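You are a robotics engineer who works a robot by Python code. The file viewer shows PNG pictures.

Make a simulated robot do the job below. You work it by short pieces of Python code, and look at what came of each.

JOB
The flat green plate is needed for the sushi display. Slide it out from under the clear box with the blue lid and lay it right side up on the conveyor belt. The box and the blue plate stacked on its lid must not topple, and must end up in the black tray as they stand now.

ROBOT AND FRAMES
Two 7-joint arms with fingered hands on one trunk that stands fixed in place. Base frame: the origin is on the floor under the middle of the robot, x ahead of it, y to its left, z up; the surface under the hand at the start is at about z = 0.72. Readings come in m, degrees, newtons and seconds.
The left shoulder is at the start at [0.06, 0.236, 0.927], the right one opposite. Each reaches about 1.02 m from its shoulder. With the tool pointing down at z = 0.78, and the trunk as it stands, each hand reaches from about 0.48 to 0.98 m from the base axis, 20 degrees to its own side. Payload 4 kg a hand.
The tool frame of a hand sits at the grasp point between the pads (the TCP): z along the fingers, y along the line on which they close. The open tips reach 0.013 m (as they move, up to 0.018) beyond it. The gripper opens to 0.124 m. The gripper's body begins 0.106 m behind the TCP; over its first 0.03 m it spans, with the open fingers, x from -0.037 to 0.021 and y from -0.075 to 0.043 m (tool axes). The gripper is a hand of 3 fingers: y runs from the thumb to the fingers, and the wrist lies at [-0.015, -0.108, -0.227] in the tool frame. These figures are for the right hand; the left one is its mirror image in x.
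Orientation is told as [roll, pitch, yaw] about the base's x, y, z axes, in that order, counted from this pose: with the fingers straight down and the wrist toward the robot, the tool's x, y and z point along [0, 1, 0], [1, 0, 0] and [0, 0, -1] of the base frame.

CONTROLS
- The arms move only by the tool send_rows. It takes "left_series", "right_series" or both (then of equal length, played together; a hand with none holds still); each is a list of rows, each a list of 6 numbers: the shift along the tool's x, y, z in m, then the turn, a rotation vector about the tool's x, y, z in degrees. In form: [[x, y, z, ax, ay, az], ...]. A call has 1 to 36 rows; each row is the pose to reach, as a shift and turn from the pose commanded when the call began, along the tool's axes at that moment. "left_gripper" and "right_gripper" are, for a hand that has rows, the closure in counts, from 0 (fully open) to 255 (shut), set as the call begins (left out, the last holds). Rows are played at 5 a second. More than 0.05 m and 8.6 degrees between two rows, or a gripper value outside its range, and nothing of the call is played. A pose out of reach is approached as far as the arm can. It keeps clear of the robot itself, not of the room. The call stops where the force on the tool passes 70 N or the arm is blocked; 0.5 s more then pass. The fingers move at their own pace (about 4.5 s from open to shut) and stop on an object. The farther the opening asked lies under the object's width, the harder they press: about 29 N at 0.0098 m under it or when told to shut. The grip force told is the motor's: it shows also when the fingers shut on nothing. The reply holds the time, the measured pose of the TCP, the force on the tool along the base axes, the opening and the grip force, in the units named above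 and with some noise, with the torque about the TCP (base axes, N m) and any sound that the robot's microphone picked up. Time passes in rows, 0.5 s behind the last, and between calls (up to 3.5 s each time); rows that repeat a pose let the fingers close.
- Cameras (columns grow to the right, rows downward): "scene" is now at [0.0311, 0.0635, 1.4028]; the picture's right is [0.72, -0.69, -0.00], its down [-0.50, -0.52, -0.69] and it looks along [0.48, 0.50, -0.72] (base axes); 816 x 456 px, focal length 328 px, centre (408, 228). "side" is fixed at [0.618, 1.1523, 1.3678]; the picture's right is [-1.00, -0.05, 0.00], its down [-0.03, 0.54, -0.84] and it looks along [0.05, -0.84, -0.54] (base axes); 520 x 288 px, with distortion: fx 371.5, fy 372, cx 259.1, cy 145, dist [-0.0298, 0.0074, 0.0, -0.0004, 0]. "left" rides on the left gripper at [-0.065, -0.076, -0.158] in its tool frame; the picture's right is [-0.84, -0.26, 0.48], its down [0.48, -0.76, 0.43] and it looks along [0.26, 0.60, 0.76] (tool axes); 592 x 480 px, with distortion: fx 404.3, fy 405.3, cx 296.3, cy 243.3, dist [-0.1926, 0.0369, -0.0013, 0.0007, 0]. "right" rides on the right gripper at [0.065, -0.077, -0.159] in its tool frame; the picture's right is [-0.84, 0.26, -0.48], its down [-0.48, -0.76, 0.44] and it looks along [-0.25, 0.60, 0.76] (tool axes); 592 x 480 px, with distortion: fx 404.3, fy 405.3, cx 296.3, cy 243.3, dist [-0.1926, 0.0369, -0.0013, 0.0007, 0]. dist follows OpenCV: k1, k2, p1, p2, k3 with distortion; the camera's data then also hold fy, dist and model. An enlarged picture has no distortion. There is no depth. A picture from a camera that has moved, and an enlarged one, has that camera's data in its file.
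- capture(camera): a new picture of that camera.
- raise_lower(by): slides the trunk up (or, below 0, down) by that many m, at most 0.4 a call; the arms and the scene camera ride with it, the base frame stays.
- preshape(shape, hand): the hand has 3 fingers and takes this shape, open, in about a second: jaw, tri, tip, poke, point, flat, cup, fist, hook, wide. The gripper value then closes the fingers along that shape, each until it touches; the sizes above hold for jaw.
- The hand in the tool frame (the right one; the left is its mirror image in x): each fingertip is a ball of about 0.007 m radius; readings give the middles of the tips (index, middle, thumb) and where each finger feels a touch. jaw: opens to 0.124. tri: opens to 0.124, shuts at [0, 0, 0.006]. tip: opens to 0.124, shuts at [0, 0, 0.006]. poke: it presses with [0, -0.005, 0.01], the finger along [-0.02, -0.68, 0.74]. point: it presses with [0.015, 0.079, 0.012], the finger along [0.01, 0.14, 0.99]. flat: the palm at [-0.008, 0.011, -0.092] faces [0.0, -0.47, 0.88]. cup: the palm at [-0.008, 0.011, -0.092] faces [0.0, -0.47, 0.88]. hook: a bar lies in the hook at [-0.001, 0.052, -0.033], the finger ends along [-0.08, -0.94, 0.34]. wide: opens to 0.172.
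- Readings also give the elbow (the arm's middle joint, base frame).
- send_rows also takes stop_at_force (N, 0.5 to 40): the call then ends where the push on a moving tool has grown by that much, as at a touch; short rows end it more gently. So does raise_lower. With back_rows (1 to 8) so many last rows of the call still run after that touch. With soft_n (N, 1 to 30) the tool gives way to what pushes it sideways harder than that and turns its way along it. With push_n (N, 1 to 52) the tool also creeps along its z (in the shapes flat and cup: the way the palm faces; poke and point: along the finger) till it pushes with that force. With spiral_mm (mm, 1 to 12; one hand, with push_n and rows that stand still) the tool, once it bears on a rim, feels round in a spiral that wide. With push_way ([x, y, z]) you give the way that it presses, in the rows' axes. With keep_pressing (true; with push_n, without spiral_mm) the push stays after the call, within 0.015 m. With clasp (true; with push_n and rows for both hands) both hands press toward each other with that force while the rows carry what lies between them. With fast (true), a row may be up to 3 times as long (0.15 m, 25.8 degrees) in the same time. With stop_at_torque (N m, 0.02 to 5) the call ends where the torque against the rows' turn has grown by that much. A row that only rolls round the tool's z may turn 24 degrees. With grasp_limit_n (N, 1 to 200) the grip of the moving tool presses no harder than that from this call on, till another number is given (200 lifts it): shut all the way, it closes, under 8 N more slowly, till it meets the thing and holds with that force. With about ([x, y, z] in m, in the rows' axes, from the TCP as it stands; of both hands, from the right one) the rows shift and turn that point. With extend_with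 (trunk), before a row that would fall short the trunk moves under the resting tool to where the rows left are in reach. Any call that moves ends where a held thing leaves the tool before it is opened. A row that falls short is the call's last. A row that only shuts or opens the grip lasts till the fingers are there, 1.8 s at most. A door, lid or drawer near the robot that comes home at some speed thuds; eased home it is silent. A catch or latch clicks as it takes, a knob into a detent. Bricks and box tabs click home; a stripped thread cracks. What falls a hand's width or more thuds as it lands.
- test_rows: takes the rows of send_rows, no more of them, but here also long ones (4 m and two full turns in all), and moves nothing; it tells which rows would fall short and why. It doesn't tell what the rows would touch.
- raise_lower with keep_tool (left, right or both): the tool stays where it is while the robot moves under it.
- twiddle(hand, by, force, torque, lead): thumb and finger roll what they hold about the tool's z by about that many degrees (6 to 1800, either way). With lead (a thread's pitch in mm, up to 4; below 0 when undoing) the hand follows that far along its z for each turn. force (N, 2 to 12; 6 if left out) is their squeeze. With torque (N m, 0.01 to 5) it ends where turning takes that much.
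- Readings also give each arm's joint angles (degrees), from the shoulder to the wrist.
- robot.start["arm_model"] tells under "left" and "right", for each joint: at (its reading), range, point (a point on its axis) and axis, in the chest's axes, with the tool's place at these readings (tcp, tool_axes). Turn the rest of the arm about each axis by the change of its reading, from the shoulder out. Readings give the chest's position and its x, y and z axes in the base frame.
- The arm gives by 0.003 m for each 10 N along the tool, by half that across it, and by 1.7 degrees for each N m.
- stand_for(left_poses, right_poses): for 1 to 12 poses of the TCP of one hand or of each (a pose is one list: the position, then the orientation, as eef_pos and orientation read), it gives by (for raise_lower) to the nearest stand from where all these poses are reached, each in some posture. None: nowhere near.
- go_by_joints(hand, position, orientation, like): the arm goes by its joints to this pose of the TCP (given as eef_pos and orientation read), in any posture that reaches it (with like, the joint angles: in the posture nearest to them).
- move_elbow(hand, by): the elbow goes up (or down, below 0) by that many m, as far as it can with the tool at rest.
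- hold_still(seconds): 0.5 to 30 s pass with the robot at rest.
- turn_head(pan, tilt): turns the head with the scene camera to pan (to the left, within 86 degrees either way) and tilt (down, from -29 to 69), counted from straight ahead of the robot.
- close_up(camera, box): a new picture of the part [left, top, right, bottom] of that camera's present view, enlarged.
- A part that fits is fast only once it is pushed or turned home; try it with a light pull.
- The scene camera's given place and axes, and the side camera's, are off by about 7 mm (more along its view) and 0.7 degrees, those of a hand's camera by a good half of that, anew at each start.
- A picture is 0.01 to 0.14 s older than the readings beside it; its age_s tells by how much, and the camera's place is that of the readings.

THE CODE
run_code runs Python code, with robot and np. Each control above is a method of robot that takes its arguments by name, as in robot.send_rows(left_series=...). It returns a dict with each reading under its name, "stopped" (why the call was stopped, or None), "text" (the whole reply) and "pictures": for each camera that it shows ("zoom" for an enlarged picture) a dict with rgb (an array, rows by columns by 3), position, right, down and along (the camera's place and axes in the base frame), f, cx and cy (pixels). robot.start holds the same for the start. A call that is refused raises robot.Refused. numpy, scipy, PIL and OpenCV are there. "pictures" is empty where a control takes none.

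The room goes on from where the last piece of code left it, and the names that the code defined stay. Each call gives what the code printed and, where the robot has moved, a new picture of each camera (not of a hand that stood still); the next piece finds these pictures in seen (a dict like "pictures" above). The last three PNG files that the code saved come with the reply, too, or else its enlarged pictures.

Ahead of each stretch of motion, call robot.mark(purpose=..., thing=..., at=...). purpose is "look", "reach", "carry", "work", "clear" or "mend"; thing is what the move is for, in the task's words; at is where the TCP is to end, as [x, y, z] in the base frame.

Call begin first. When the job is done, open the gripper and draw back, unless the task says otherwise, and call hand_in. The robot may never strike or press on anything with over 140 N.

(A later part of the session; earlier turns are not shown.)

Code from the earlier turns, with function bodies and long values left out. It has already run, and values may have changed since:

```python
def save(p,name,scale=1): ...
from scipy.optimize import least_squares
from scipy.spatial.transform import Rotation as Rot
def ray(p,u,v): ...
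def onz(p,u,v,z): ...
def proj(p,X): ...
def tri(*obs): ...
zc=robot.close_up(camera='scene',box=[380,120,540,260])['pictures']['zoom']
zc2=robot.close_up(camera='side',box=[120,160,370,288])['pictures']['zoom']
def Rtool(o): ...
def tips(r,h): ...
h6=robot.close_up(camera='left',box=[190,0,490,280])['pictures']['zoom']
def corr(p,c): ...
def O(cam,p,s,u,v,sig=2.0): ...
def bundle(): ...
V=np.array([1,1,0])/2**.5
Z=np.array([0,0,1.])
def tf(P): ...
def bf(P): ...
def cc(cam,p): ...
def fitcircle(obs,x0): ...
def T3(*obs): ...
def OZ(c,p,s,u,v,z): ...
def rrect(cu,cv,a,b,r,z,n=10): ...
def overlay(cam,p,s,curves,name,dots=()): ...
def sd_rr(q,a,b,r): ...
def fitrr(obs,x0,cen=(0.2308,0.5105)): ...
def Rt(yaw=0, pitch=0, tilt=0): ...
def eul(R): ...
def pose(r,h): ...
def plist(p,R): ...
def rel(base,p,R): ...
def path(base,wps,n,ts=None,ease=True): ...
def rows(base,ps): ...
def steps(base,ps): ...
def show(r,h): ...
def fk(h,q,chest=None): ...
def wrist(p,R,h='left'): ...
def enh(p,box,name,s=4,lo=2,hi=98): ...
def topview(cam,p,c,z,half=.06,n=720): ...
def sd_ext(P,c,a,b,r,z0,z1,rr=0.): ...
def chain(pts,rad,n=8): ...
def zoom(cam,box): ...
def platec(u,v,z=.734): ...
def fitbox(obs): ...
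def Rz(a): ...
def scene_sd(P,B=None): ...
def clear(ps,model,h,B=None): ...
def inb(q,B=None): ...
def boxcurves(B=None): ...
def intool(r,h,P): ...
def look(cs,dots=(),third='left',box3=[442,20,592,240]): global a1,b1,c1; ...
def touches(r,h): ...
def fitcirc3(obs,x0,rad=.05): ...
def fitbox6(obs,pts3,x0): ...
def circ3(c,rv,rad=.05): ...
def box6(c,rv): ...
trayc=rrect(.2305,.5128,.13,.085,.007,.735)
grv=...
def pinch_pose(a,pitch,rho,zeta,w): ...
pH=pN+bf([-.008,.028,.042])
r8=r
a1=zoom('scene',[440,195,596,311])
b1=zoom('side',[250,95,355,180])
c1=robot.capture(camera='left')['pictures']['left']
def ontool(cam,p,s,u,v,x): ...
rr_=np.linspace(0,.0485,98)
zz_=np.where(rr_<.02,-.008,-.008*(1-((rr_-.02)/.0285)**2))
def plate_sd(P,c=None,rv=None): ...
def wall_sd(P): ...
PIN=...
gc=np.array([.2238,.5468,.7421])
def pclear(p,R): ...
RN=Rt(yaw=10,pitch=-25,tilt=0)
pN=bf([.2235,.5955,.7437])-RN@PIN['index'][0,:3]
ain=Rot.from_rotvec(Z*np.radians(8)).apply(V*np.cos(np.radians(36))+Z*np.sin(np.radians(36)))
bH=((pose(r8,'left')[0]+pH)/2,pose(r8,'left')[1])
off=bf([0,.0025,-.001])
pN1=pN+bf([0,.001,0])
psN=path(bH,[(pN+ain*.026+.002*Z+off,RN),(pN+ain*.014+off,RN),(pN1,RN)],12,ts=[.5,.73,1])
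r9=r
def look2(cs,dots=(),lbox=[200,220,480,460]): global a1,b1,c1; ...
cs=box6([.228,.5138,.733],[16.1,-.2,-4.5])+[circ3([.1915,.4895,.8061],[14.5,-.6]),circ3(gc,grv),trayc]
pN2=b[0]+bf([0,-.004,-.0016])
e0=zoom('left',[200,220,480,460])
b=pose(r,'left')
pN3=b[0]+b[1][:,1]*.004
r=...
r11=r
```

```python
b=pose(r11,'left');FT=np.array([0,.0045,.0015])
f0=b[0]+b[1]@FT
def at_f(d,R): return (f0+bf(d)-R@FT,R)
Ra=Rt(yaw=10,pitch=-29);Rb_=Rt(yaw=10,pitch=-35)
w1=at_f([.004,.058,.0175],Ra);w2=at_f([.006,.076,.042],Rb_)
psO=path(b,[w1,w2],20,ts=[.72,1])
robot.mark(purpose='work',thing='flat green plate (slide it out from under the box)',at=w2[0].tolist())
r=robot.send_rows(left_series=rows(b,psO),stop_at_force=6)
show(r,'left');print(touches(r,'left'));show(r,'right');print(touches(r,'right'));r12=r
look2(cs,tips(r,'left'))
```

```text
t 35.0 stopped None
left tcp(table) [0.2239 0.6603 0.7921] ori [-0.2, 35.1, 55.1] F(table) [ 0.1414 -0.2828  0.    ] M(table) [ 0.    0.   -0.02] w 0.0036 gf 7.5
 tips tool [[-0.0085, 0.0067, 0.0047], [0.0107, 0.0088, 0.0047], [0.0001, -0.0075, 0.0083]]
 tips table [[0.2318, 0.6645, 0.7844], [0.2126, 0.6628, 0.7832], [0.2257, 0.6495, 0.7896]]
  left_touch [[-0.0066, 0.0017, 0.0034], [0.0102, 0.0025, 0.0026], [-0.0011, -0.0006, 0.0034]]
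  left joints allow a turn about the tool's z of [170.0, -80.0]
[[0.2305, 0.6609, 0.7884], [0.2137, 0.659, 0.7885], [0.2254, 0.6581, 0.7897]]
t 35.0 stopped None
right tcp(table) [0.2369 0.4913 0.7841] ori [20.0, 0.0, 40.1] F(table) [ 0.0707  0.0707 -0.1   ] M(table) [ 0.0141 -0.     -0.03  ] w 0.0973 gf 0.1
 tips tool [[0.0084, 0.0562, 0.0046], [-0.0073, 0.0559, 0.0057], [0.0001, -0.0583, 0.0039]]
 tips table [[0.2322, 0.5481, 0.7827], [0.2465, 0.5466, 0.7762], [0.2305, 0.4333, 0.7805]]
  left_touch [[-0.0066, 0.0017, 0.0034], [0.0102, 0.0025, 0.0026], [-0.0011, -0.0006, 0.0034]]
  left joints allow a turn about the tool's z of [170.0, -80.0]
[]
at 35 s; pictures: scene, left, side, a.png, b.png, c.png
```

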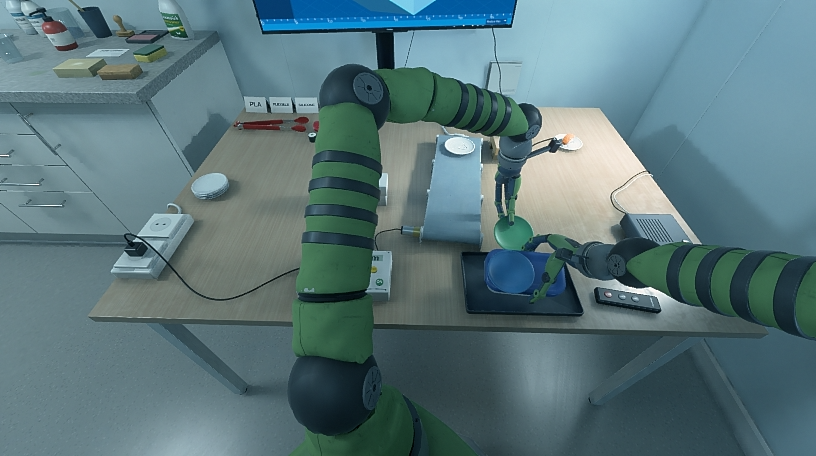

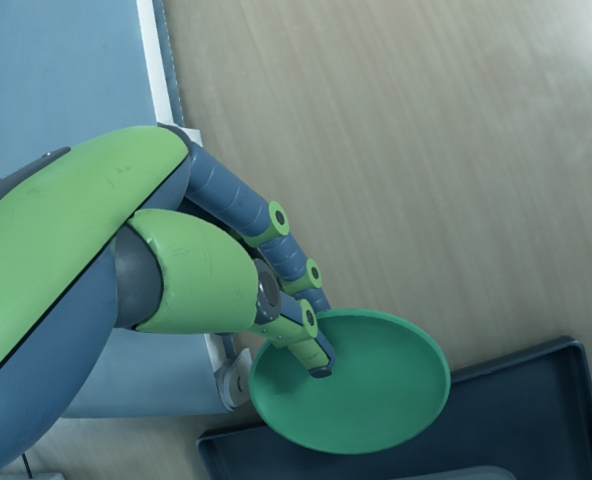

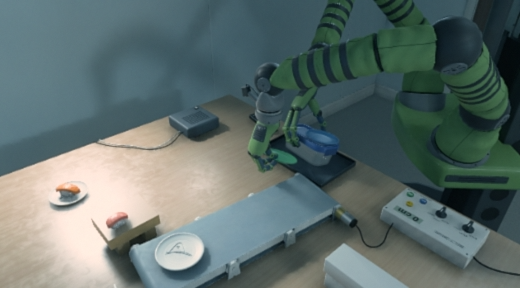

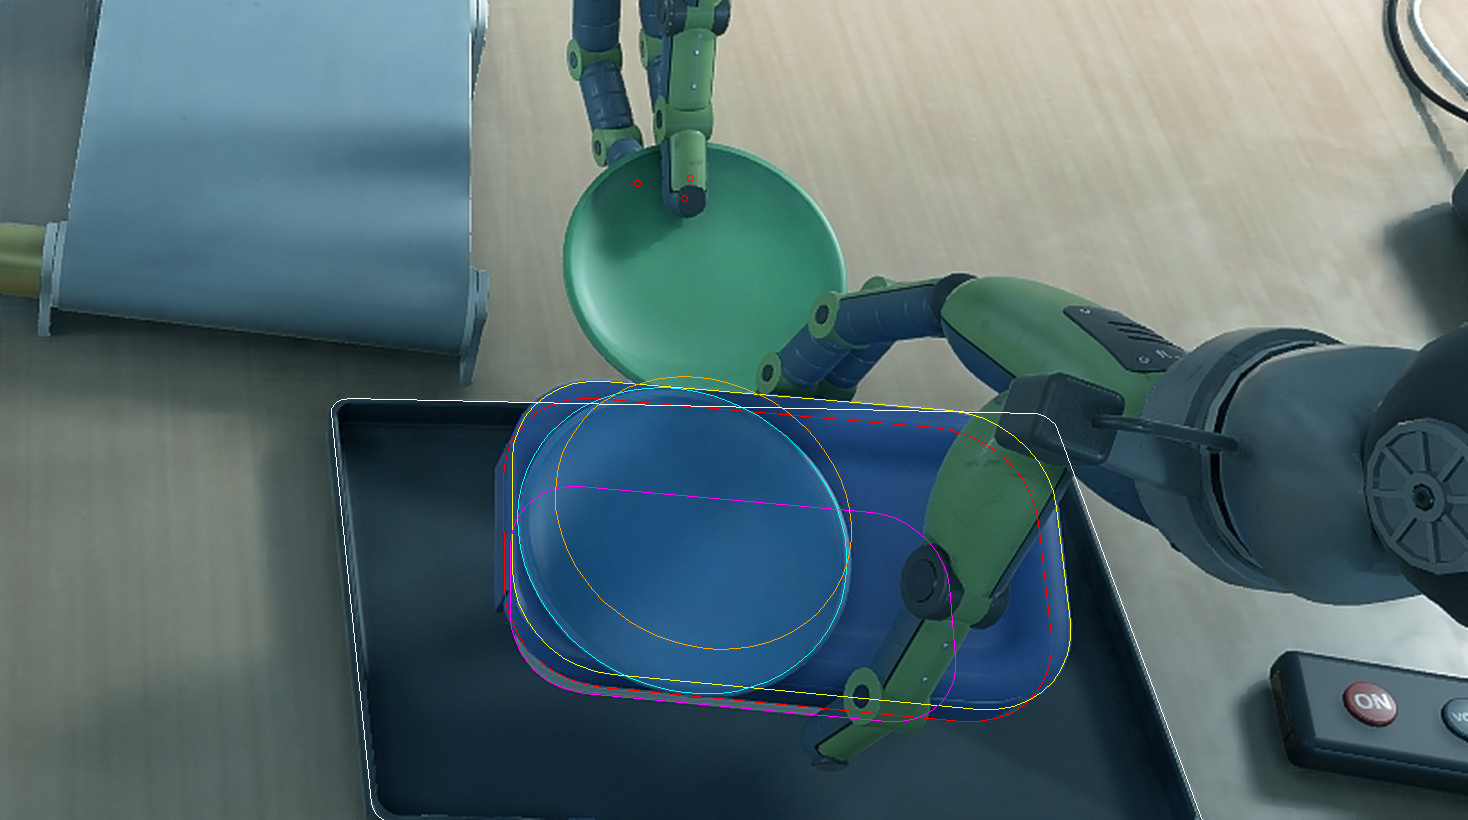

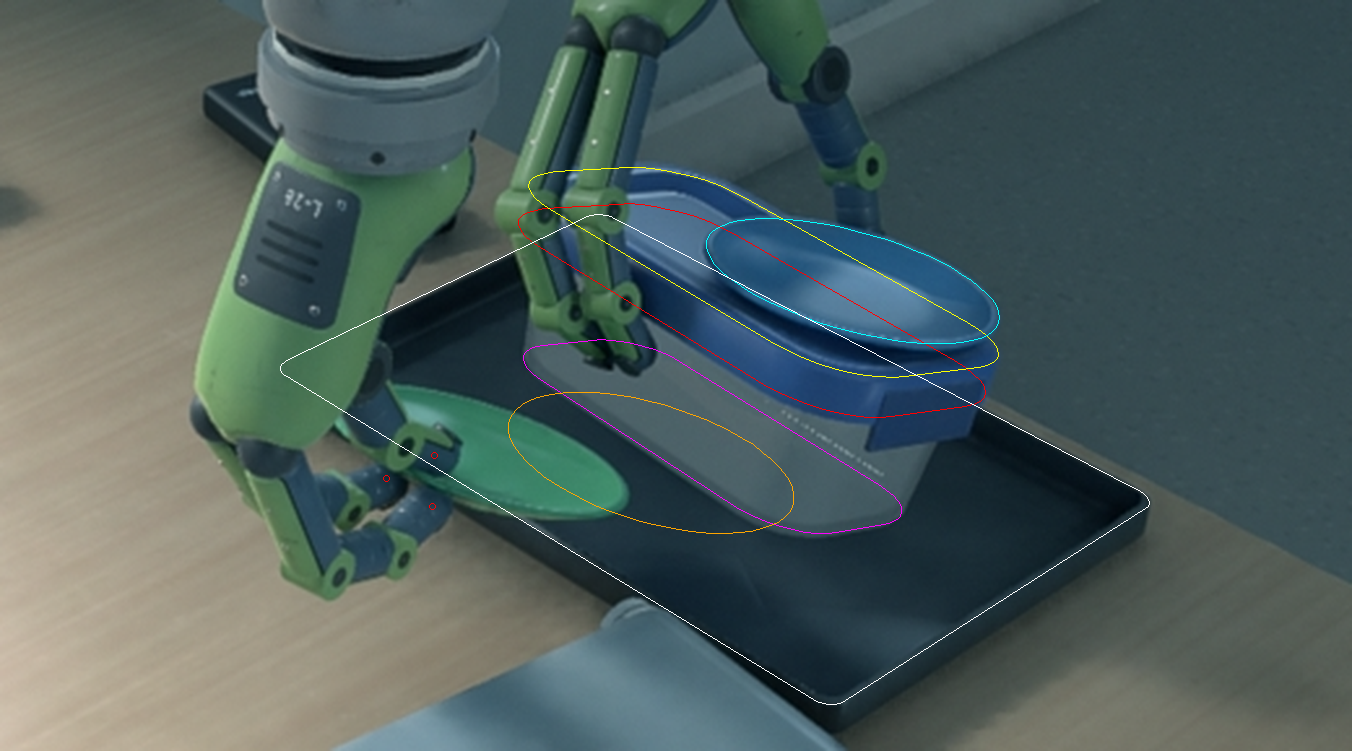

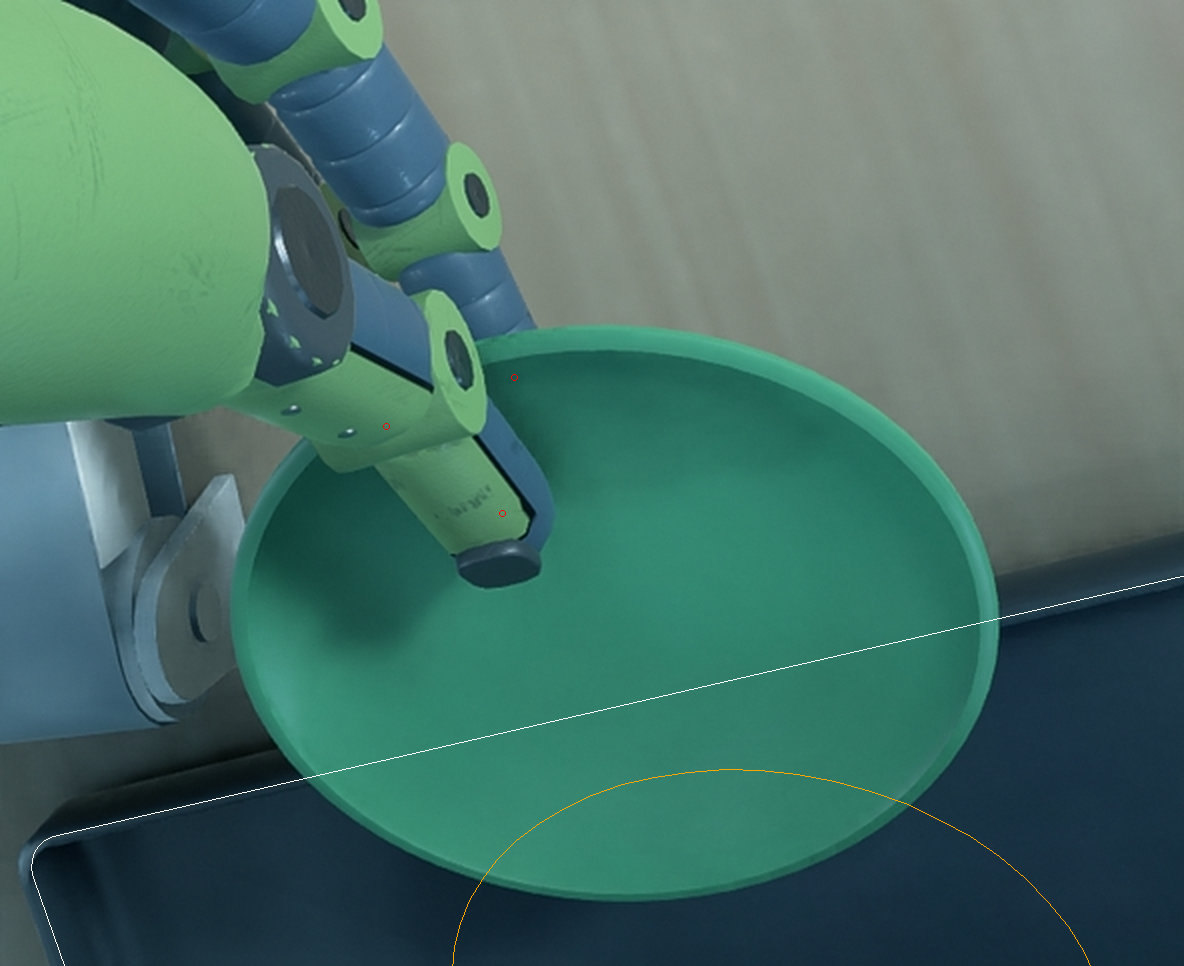

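```python
gc2,grv2,e=fitcirc3([('scene',a1,1.8,[(563,258),(585,190),(640,151),(740,148),(815,200),(846,275),(590,335),(640,380)]),
 ('side',b1,2.6,[(400,384),(500,403),(590,447),(631,497),(590,519),(520,520)]),
 ('left',c1,2,[(230,610),(270,487),(500,334),(620,325),(800,360),(950,475),(1000,620),(940,780),(800,872),(630,902),(450,873),(300,772)])],[.23,.62,.775,.35,0.01])
print(gc2,grv2,e)
p0,R0=pose(r12,'left')
gct=R0.T@(bf(gc2)-p0);gnt=R0.T@bf(Rot.from_rotvec(np.radians([*grv2,0])).apply([0,0,1]));print(gct,gnt)
print('mDIP',intool(r12,'left',T3(('scene',a1,1.8,599,148),('side',b1,2.6,402,561))[0]))
print('mPIP',intool(r12,'left',T3(('scene',a1,1.8,574,60),('side',b1,2.6,339,578))[0]))
# belt height from its edges in three cameras
def beltfit():
    obs=[('scene',zc,1.8,[(531,570),(565,370),(598,170)],0),('side',zc2,2.6,[(1100,309),(800,467),(400,680)],0),('left',h6,2,[(560,945),(400,868)],0),
         ('scene',zc,1.8,[(857,600),(858,380),(858,200)],1),('side',zc2,2.6,[(850,160),(600,270),(200,447)],1),('left',h6,2,[(800,630),(500,568),(300,528)],1)]
    def res(x):
        return np.array([(lambda P:(P[0]-x[k]-x[2]*(P[1]-.8)))(OZ(c,p,s,u,v,x[3]))*1000 for c,p,s,pts,k in obs for u,v in pts])
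    s=least_squares(res,[.02,.17,.12,.76],x_scale=.01);print(s.x,s.fun.round(1))
beltfit()
```

```text
[0.2301 0.626  0.7789] [20.0451 -0.405 ] 1.7
[ 0.     -0.0209  0.0309] [ 0.0649 -0.8152 -0.5755]
mDIP [ 0.0163  0.0311 -0.0052]
mPIP [ 0.0174  0.0508 -0.0359]
[0.0216 0.1713 0.1257 0.762 ] [ 0.2  0.5  0.4  1.   1.2  0.4 -3.  -0.7  0.8  0.7  0.2 -0.6 -0.2 -0.3  0.5  0.  -1.2]
at 35 s; pictures: none, as the robot has not moved
```

```python
bL=pose(r12,'left');RL=bL[1]
pPl=bf([.0853,.792,.7932])
N=22
psC=path(bL,[(bf([.203,.690,.813]),RL),(bf([.145,.745,.821]),RL),(bf([.091,.787,.805]),RL),(pPl,RL)],N,ts=[.22,.52,.84,1])
bR=pose(r12,'right');ax=bf(Rz(-4.5)@[1,0,0]);piv=bf([.2255,.482,.726])
def rollR(a):
    Q=Rot.from_rotvec(ax*np.radians(a)).as_matrix();return (piv+Q@(bR[0]-piv),Q@bR[1])
s_=np.clip((np.arange(1,N+1)-6)/(N-6),0,1);s_=.5-.5*np.cos(np.pi*s_)
psB=[rollR(-17*s) for s in s_]
print(tf(psB[-1][0]+np.array(r12['right_fingertips'])@psB[-1][1].T))
t_=robot.test_rows(left_series=rows(bL,psC),right_series=rows(bR,psB))['text'];print(t_)
assert t_.startswith('every')
robot.mark(purpose='carry',thing='flat green plate (to the conveyor belt; the right hand eases the box down in the tray)',at=pPl.tolist())
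r=robot.send_rows(left_series=rows(bL,psC),right_series=rows(bR,psB))
show(r,'left');print(touches(r,'left'));show(r,'right');print(touches(r,'right'));r13=r
a1=zoom('scene',[400,170,600,320]);b1=zoom('side',[200,105,360,240]);c1=zoom('left',[160,200,500,480])
save(a1,'a.png',1.8);save(b1,'b.png',2.6);save(c1,'c.png',1.6)
```

```text
[[0.2333 0.5617 0.7608]
 [0.2475 0.5583 0.7547]
 [0.2319 0.4513 0.7922]]
every row is in reach
left fingertips at the last pose, as now bent (base frame): [[0.627, 0.498, 0.787], [0.613, 0.51, 0.786], [0.612, 0.491, 0.793]]
right fingertips at the last pose, as now bent (base frame): [[0.561, 0.231, 0.761], [0.569, 0.219, 0.756], [0.482, 0.155, 0.792]]
t 39.8 stopped None
left tcp(table) [0.0838 0.7908 0.7938] ori [-0.2, 35.1, 55.1] F(table) [-0.1414  0.1414 -0.4   ] M(table) [-0.      0.0141 -0.01  ] w 0.0014 gf 7.9
 tips tool [[-0.0085, 0.0067, 0.0047], [0.0081, 0.0093, 0.0045], [0.001, -0.0083, 0.0073]]
 tips table [[0.0917, 0.795, 0.7861], [0.075, 0.7943, 0.7847], [0.0848, 0.7798, 0.7926]]
  left_touch [[-0.0067, 0.0024, 0.0028], [0.0104, 0.0046, 0.0044], [-0.0007, 0.0001, 0.0034]]
  left joints allow a turn about the tool's z of [130.0, -70.0]
  right joints allow a turn about the tool's z of [120.0, -120.0]
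[[0.0903, 0.7923, 0.7901], [0.0734, 0.7901, 0.7875], [0.0848, 0.789, 0.791]]
t 39.8 stopped None
right tcp(table) [0.2371 0.5059 0.779 ] ori [19.5, 16.6, 39.9] F(table) [-0.1414  0.4243 -0.4   ] M(table) [-0.0212 -0.0212  0.    ] w 0.097 gf 0.0
 tips tool [[0.0084, 0.0562, 0.0046], [-0.0073, 0.0559, 0.0057], [0.0003, -0.058, 0.004]]
 tips table [[0.2324, 0.56, 0.7615], [0.2466, 0.5566, 0.7555], [0.2304, 0.4497, 0.7921]]
  left_touch [[-0.0067, 0.0024, 0.0028], [0.0104, 0.0046, 0.0044], [-0.0007, 0.0001, 0.0034]]
  left joints allow a turn about the tool's z of [130.0, -70.0]
  right joints allow a turn about the tool's z of [120.0, -120.0]
[]
at 40 s; pictures: scene, right, left, side, a.png, b.png, c.png
```

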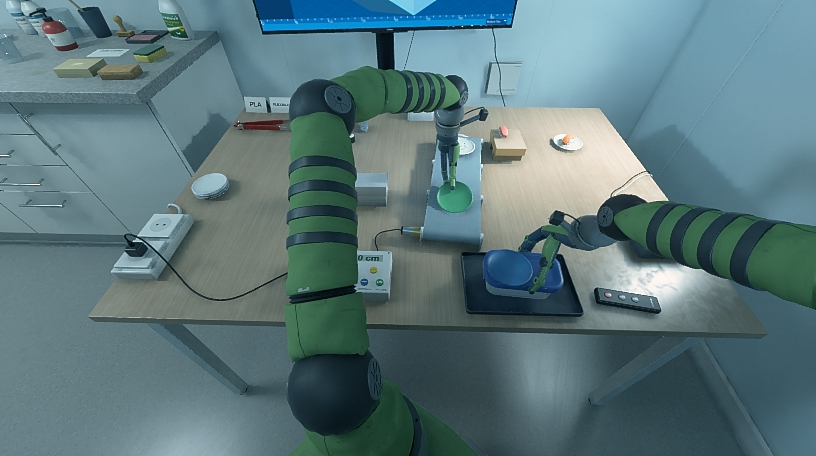

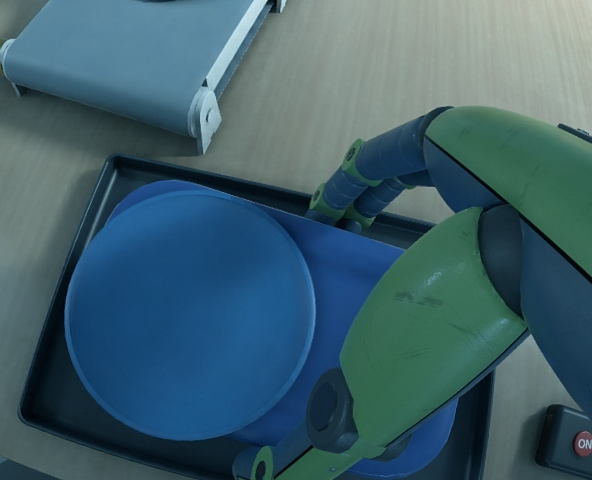

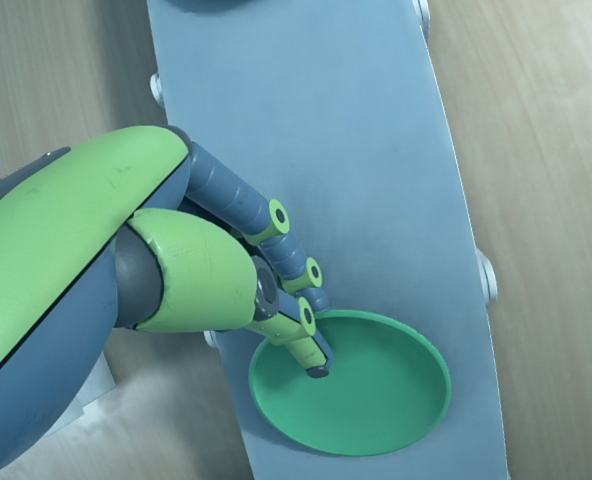

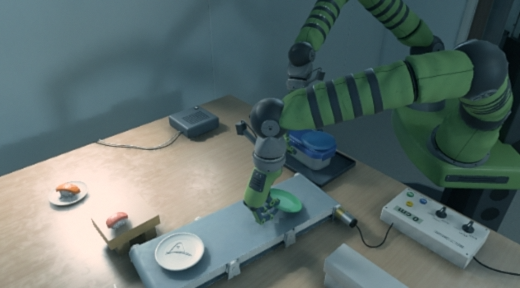

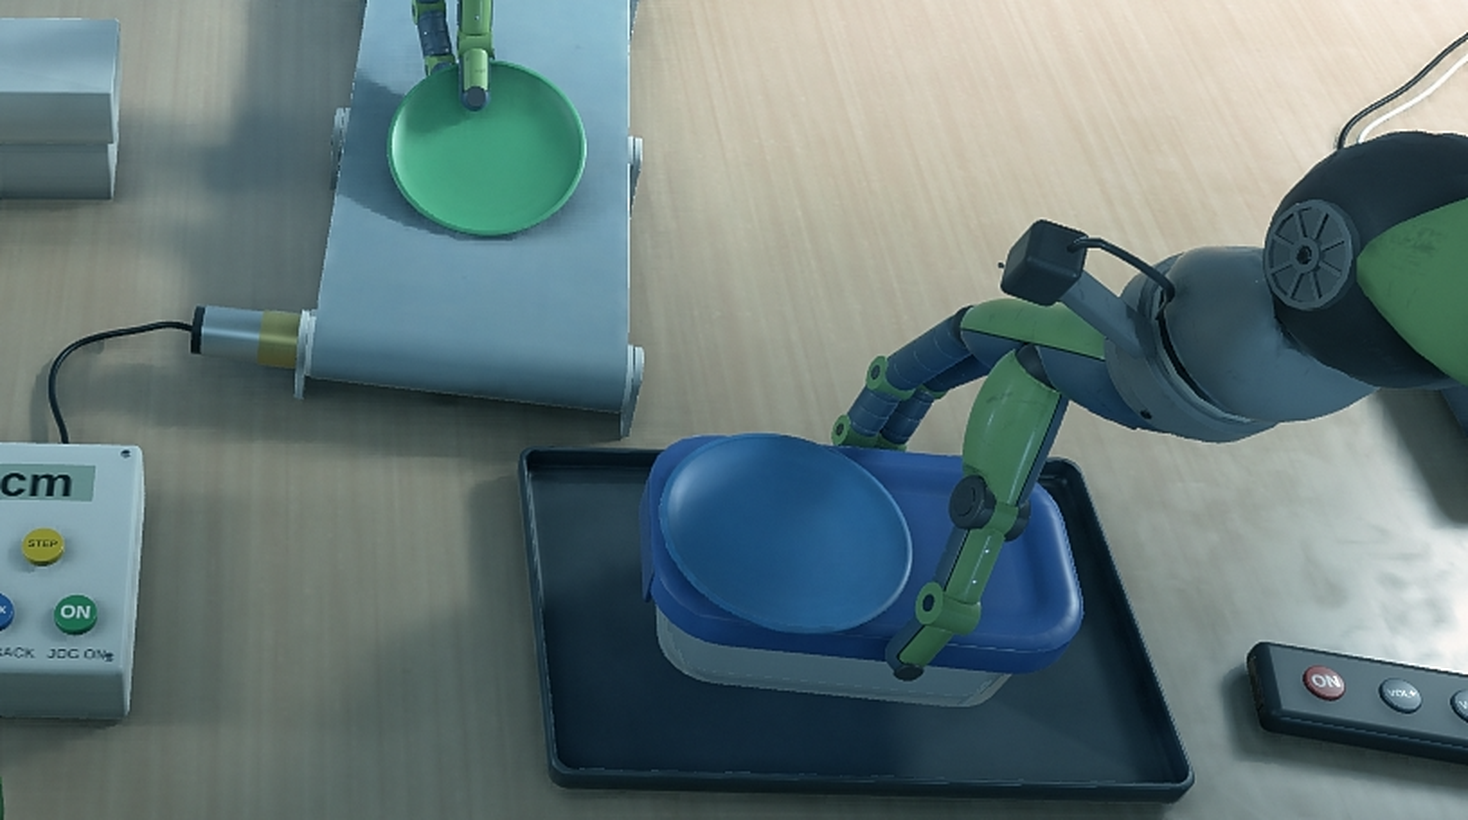

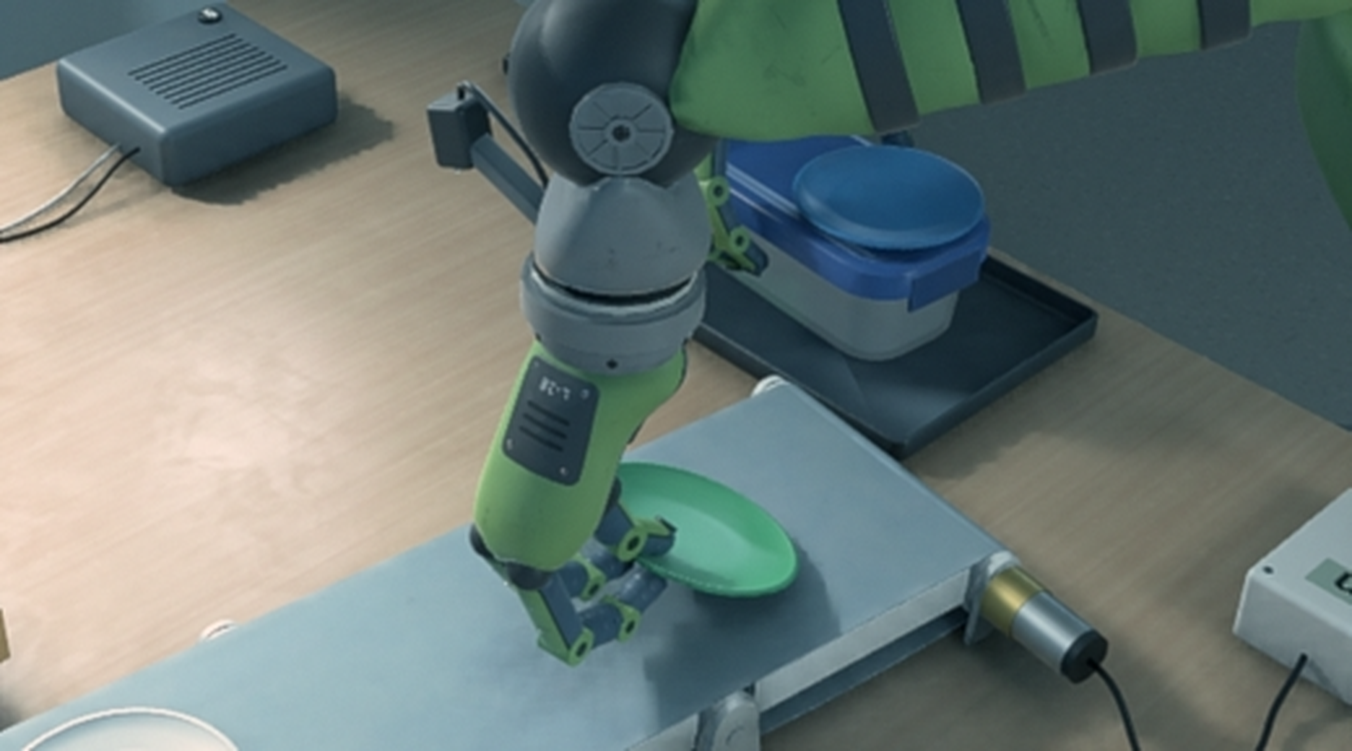

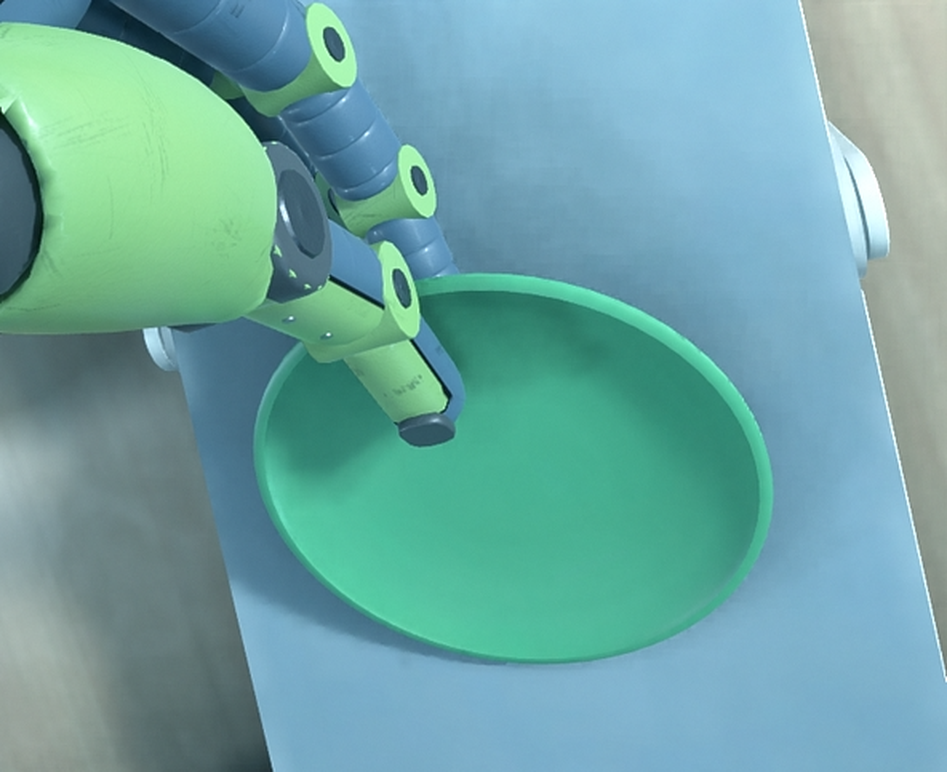

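```python
b=pose(r13,'left');p1=b[0]+bf([-.001,.005,-.002])
pUp=b[0]+bf([-.07,.01,.15])
robot.mark(purpose='clear',thing='flat green plate',at=pUp.tolist())
r=robot.send_rows(left_series=rows(b,path(b,[(b[0]-.002*Z,b[1]),(p1,b[1])],5,ts=[.3,1],ease=False)),left_gripper=197)
show(r,'left');print(touches(r,'left'));r14=r
a1=zoom('scene',[400,150,536,250]);b1=zoom('side',[220,165,330,240]);c1=zoom('left',[160,200,500,480])
save(a1,'a.png',1.5);save(b1,'b.png',2.4);save(c1,'c.png',1.6)
```

```text
t 41.3 stopped None
left tcp(table) [0.0832 0.7964 0.7935] ori [-0.2, 35.1, 55.1] F(table) [-0.     -0.2828  0.1   ] M(table) [ 0.0071 -0.0212  0.01  ] w 0.0288 gf 0.0
 tips tool [[-0.0077, 0.0209, 0.0055], [0.0083, 0.0212, 0.0055], [0.0007, -0.0219, 0.0078]]
 tips table [[0.0884, 0.8115, 0.777], [0.0726, 0.8089, 0.7768], [0.0865, 0.7742, 0.7997]]
  left joints allow a turn about the tool's z of [120.0, -70.0]
[]
at 41 s; pictures: scene, left, side, a.png, b.png, c.png
```

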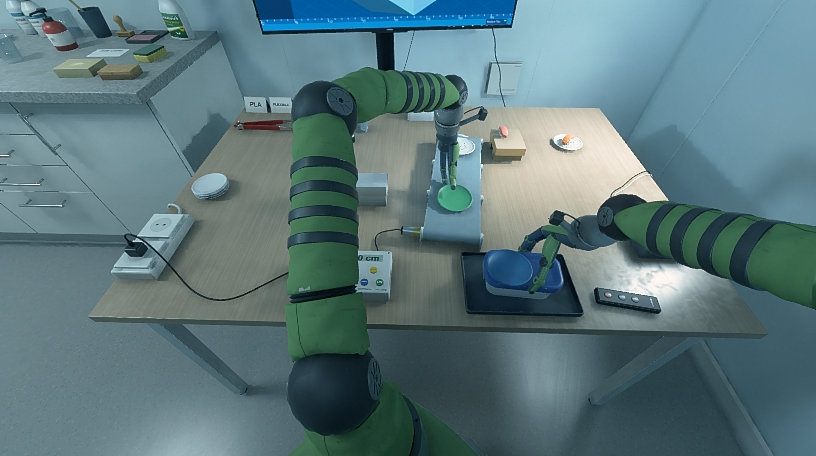

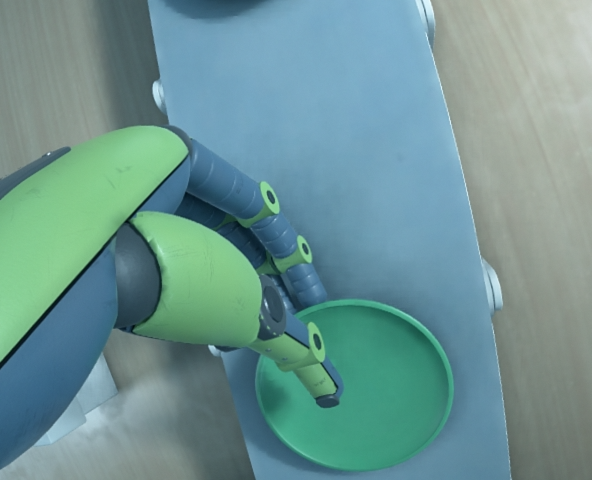

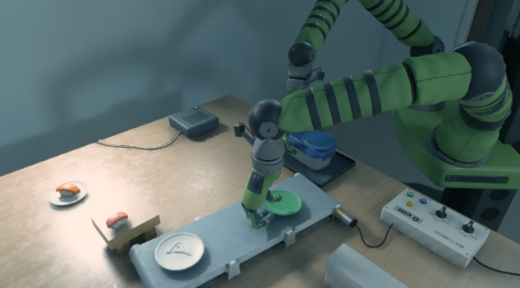

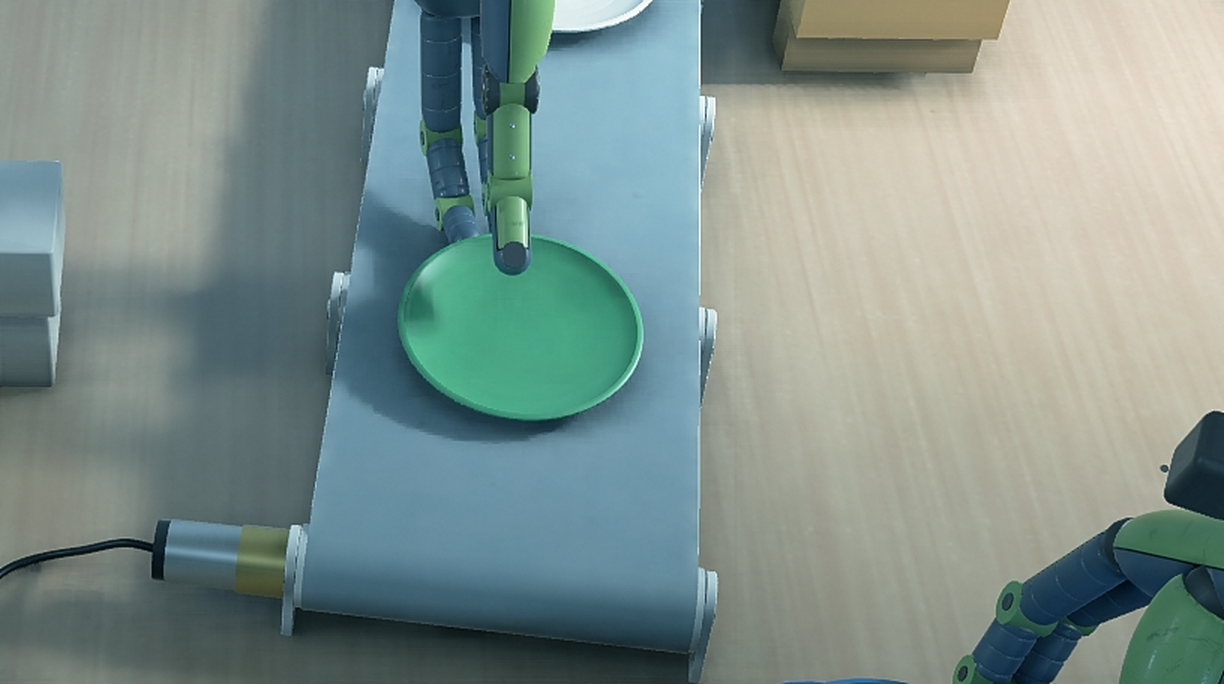

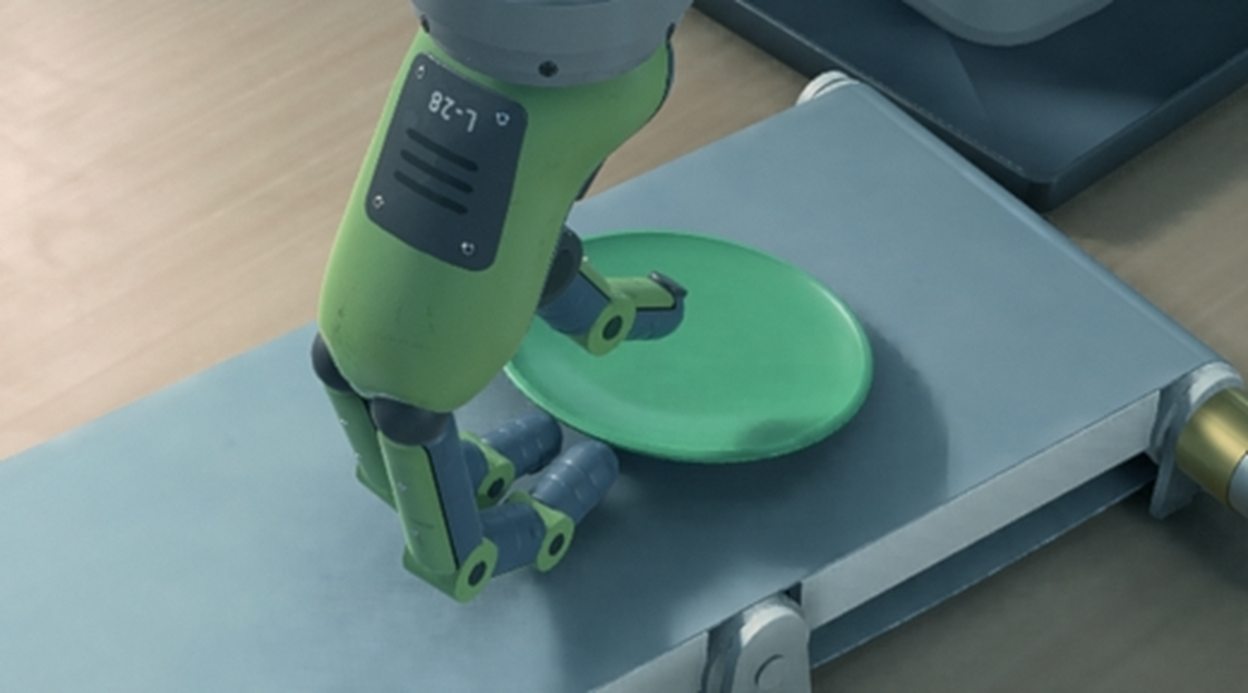

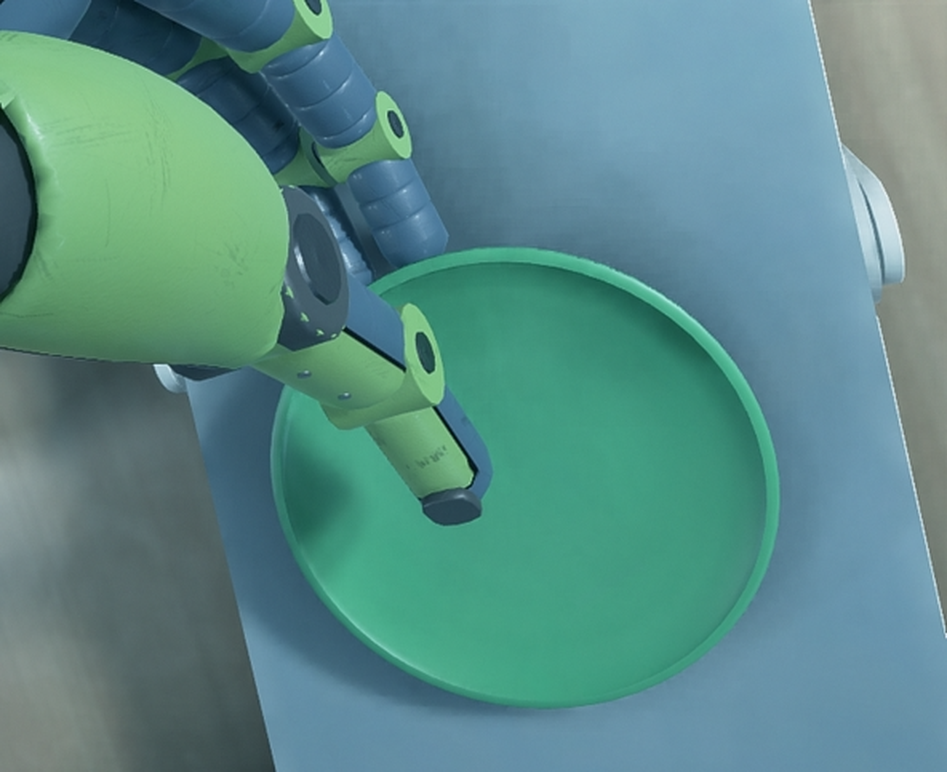

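```python
b=pose(r14,'left');RUp=Rt(yaw=-10,pitch=-10);pUp=bf([-.06,.69,.96])
pM=b[0]+bf([-.006,.016,.035])
robot.mark(purpose='clear',thing='flat green plate',at=pUp.tolist())
ps1=path(b,[(b[0]+bf([-.002,.012,0]),b[1]),(pM,b[1])],7,ts=[.55,1],ease=False)
ps2=path((pM,b[1]),[(pM+bf([-.03,-.02,.06]),Rt(yaw=5,pitch=-26)),(pUp,RUp)],12,ts=[.33,1])
t_=robot.test_rows(left_series=rows(b,ps1+ps2))['text'];assert t_.startswith('every'),t_
r=robot.send_rows(left_series=rows(b,ps1))
assert not r['stopped']
r=robot.send_rows(left_series=rows((pM,b[1]),ps2),left_gripper=0)
show(r,'left');show(r,'right');r15=r
look([],(),third='right',box3=None)
```

```text
t 46.3 stopped None
left tcp(table) [-0.0607  0.6885  0.9585] ori [0.1, 10.0, 35.0] F(table) [-0.7071 -0.2828 -1.1   ] M(table) [ 0.0283 -0.      0.    ] w 0.1174 gf 0.1
 tips tool [[-0.0087, 0.0678, 0.0053], [0.0082, 0.0694, 0.0052], [0.0004, -0.0693, 0.002]]
 tips table [[-0.0407, 0.7518, 0.9415], [-0.0571, 0.7564, 0.9413], [-0.073, 0.621, 0.9686]]
  left joints allow a turn about the tool's z of [150.0, -140.0]
t 46.3 stopped None
right tcp(table) [0.237  0.5061 0.7788] ori [19.5, 16.6, 39.9] F(table) [-0.2121 -0.3536 -0.5   ] M(table) [-0.      0.0283 -0.05  ] w 0.097 gf 0.1
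 tips tool [[0.0084, 0.0562, 0.0046], [-0.0073, 0.0559, 0.0057], [0.0003, -0.058, 0.004]]
 tips table [[0.2324, 0.5602, 0.7613], [0.2465, 0.5568, 0.7553], [0.2304, 0.4499, 0.7919]]
  left joints allow a turn about the tool's z of [150.0, -140.0]
at 47 s; pictures: scene, left, side, a.png, b.png, c.png
```

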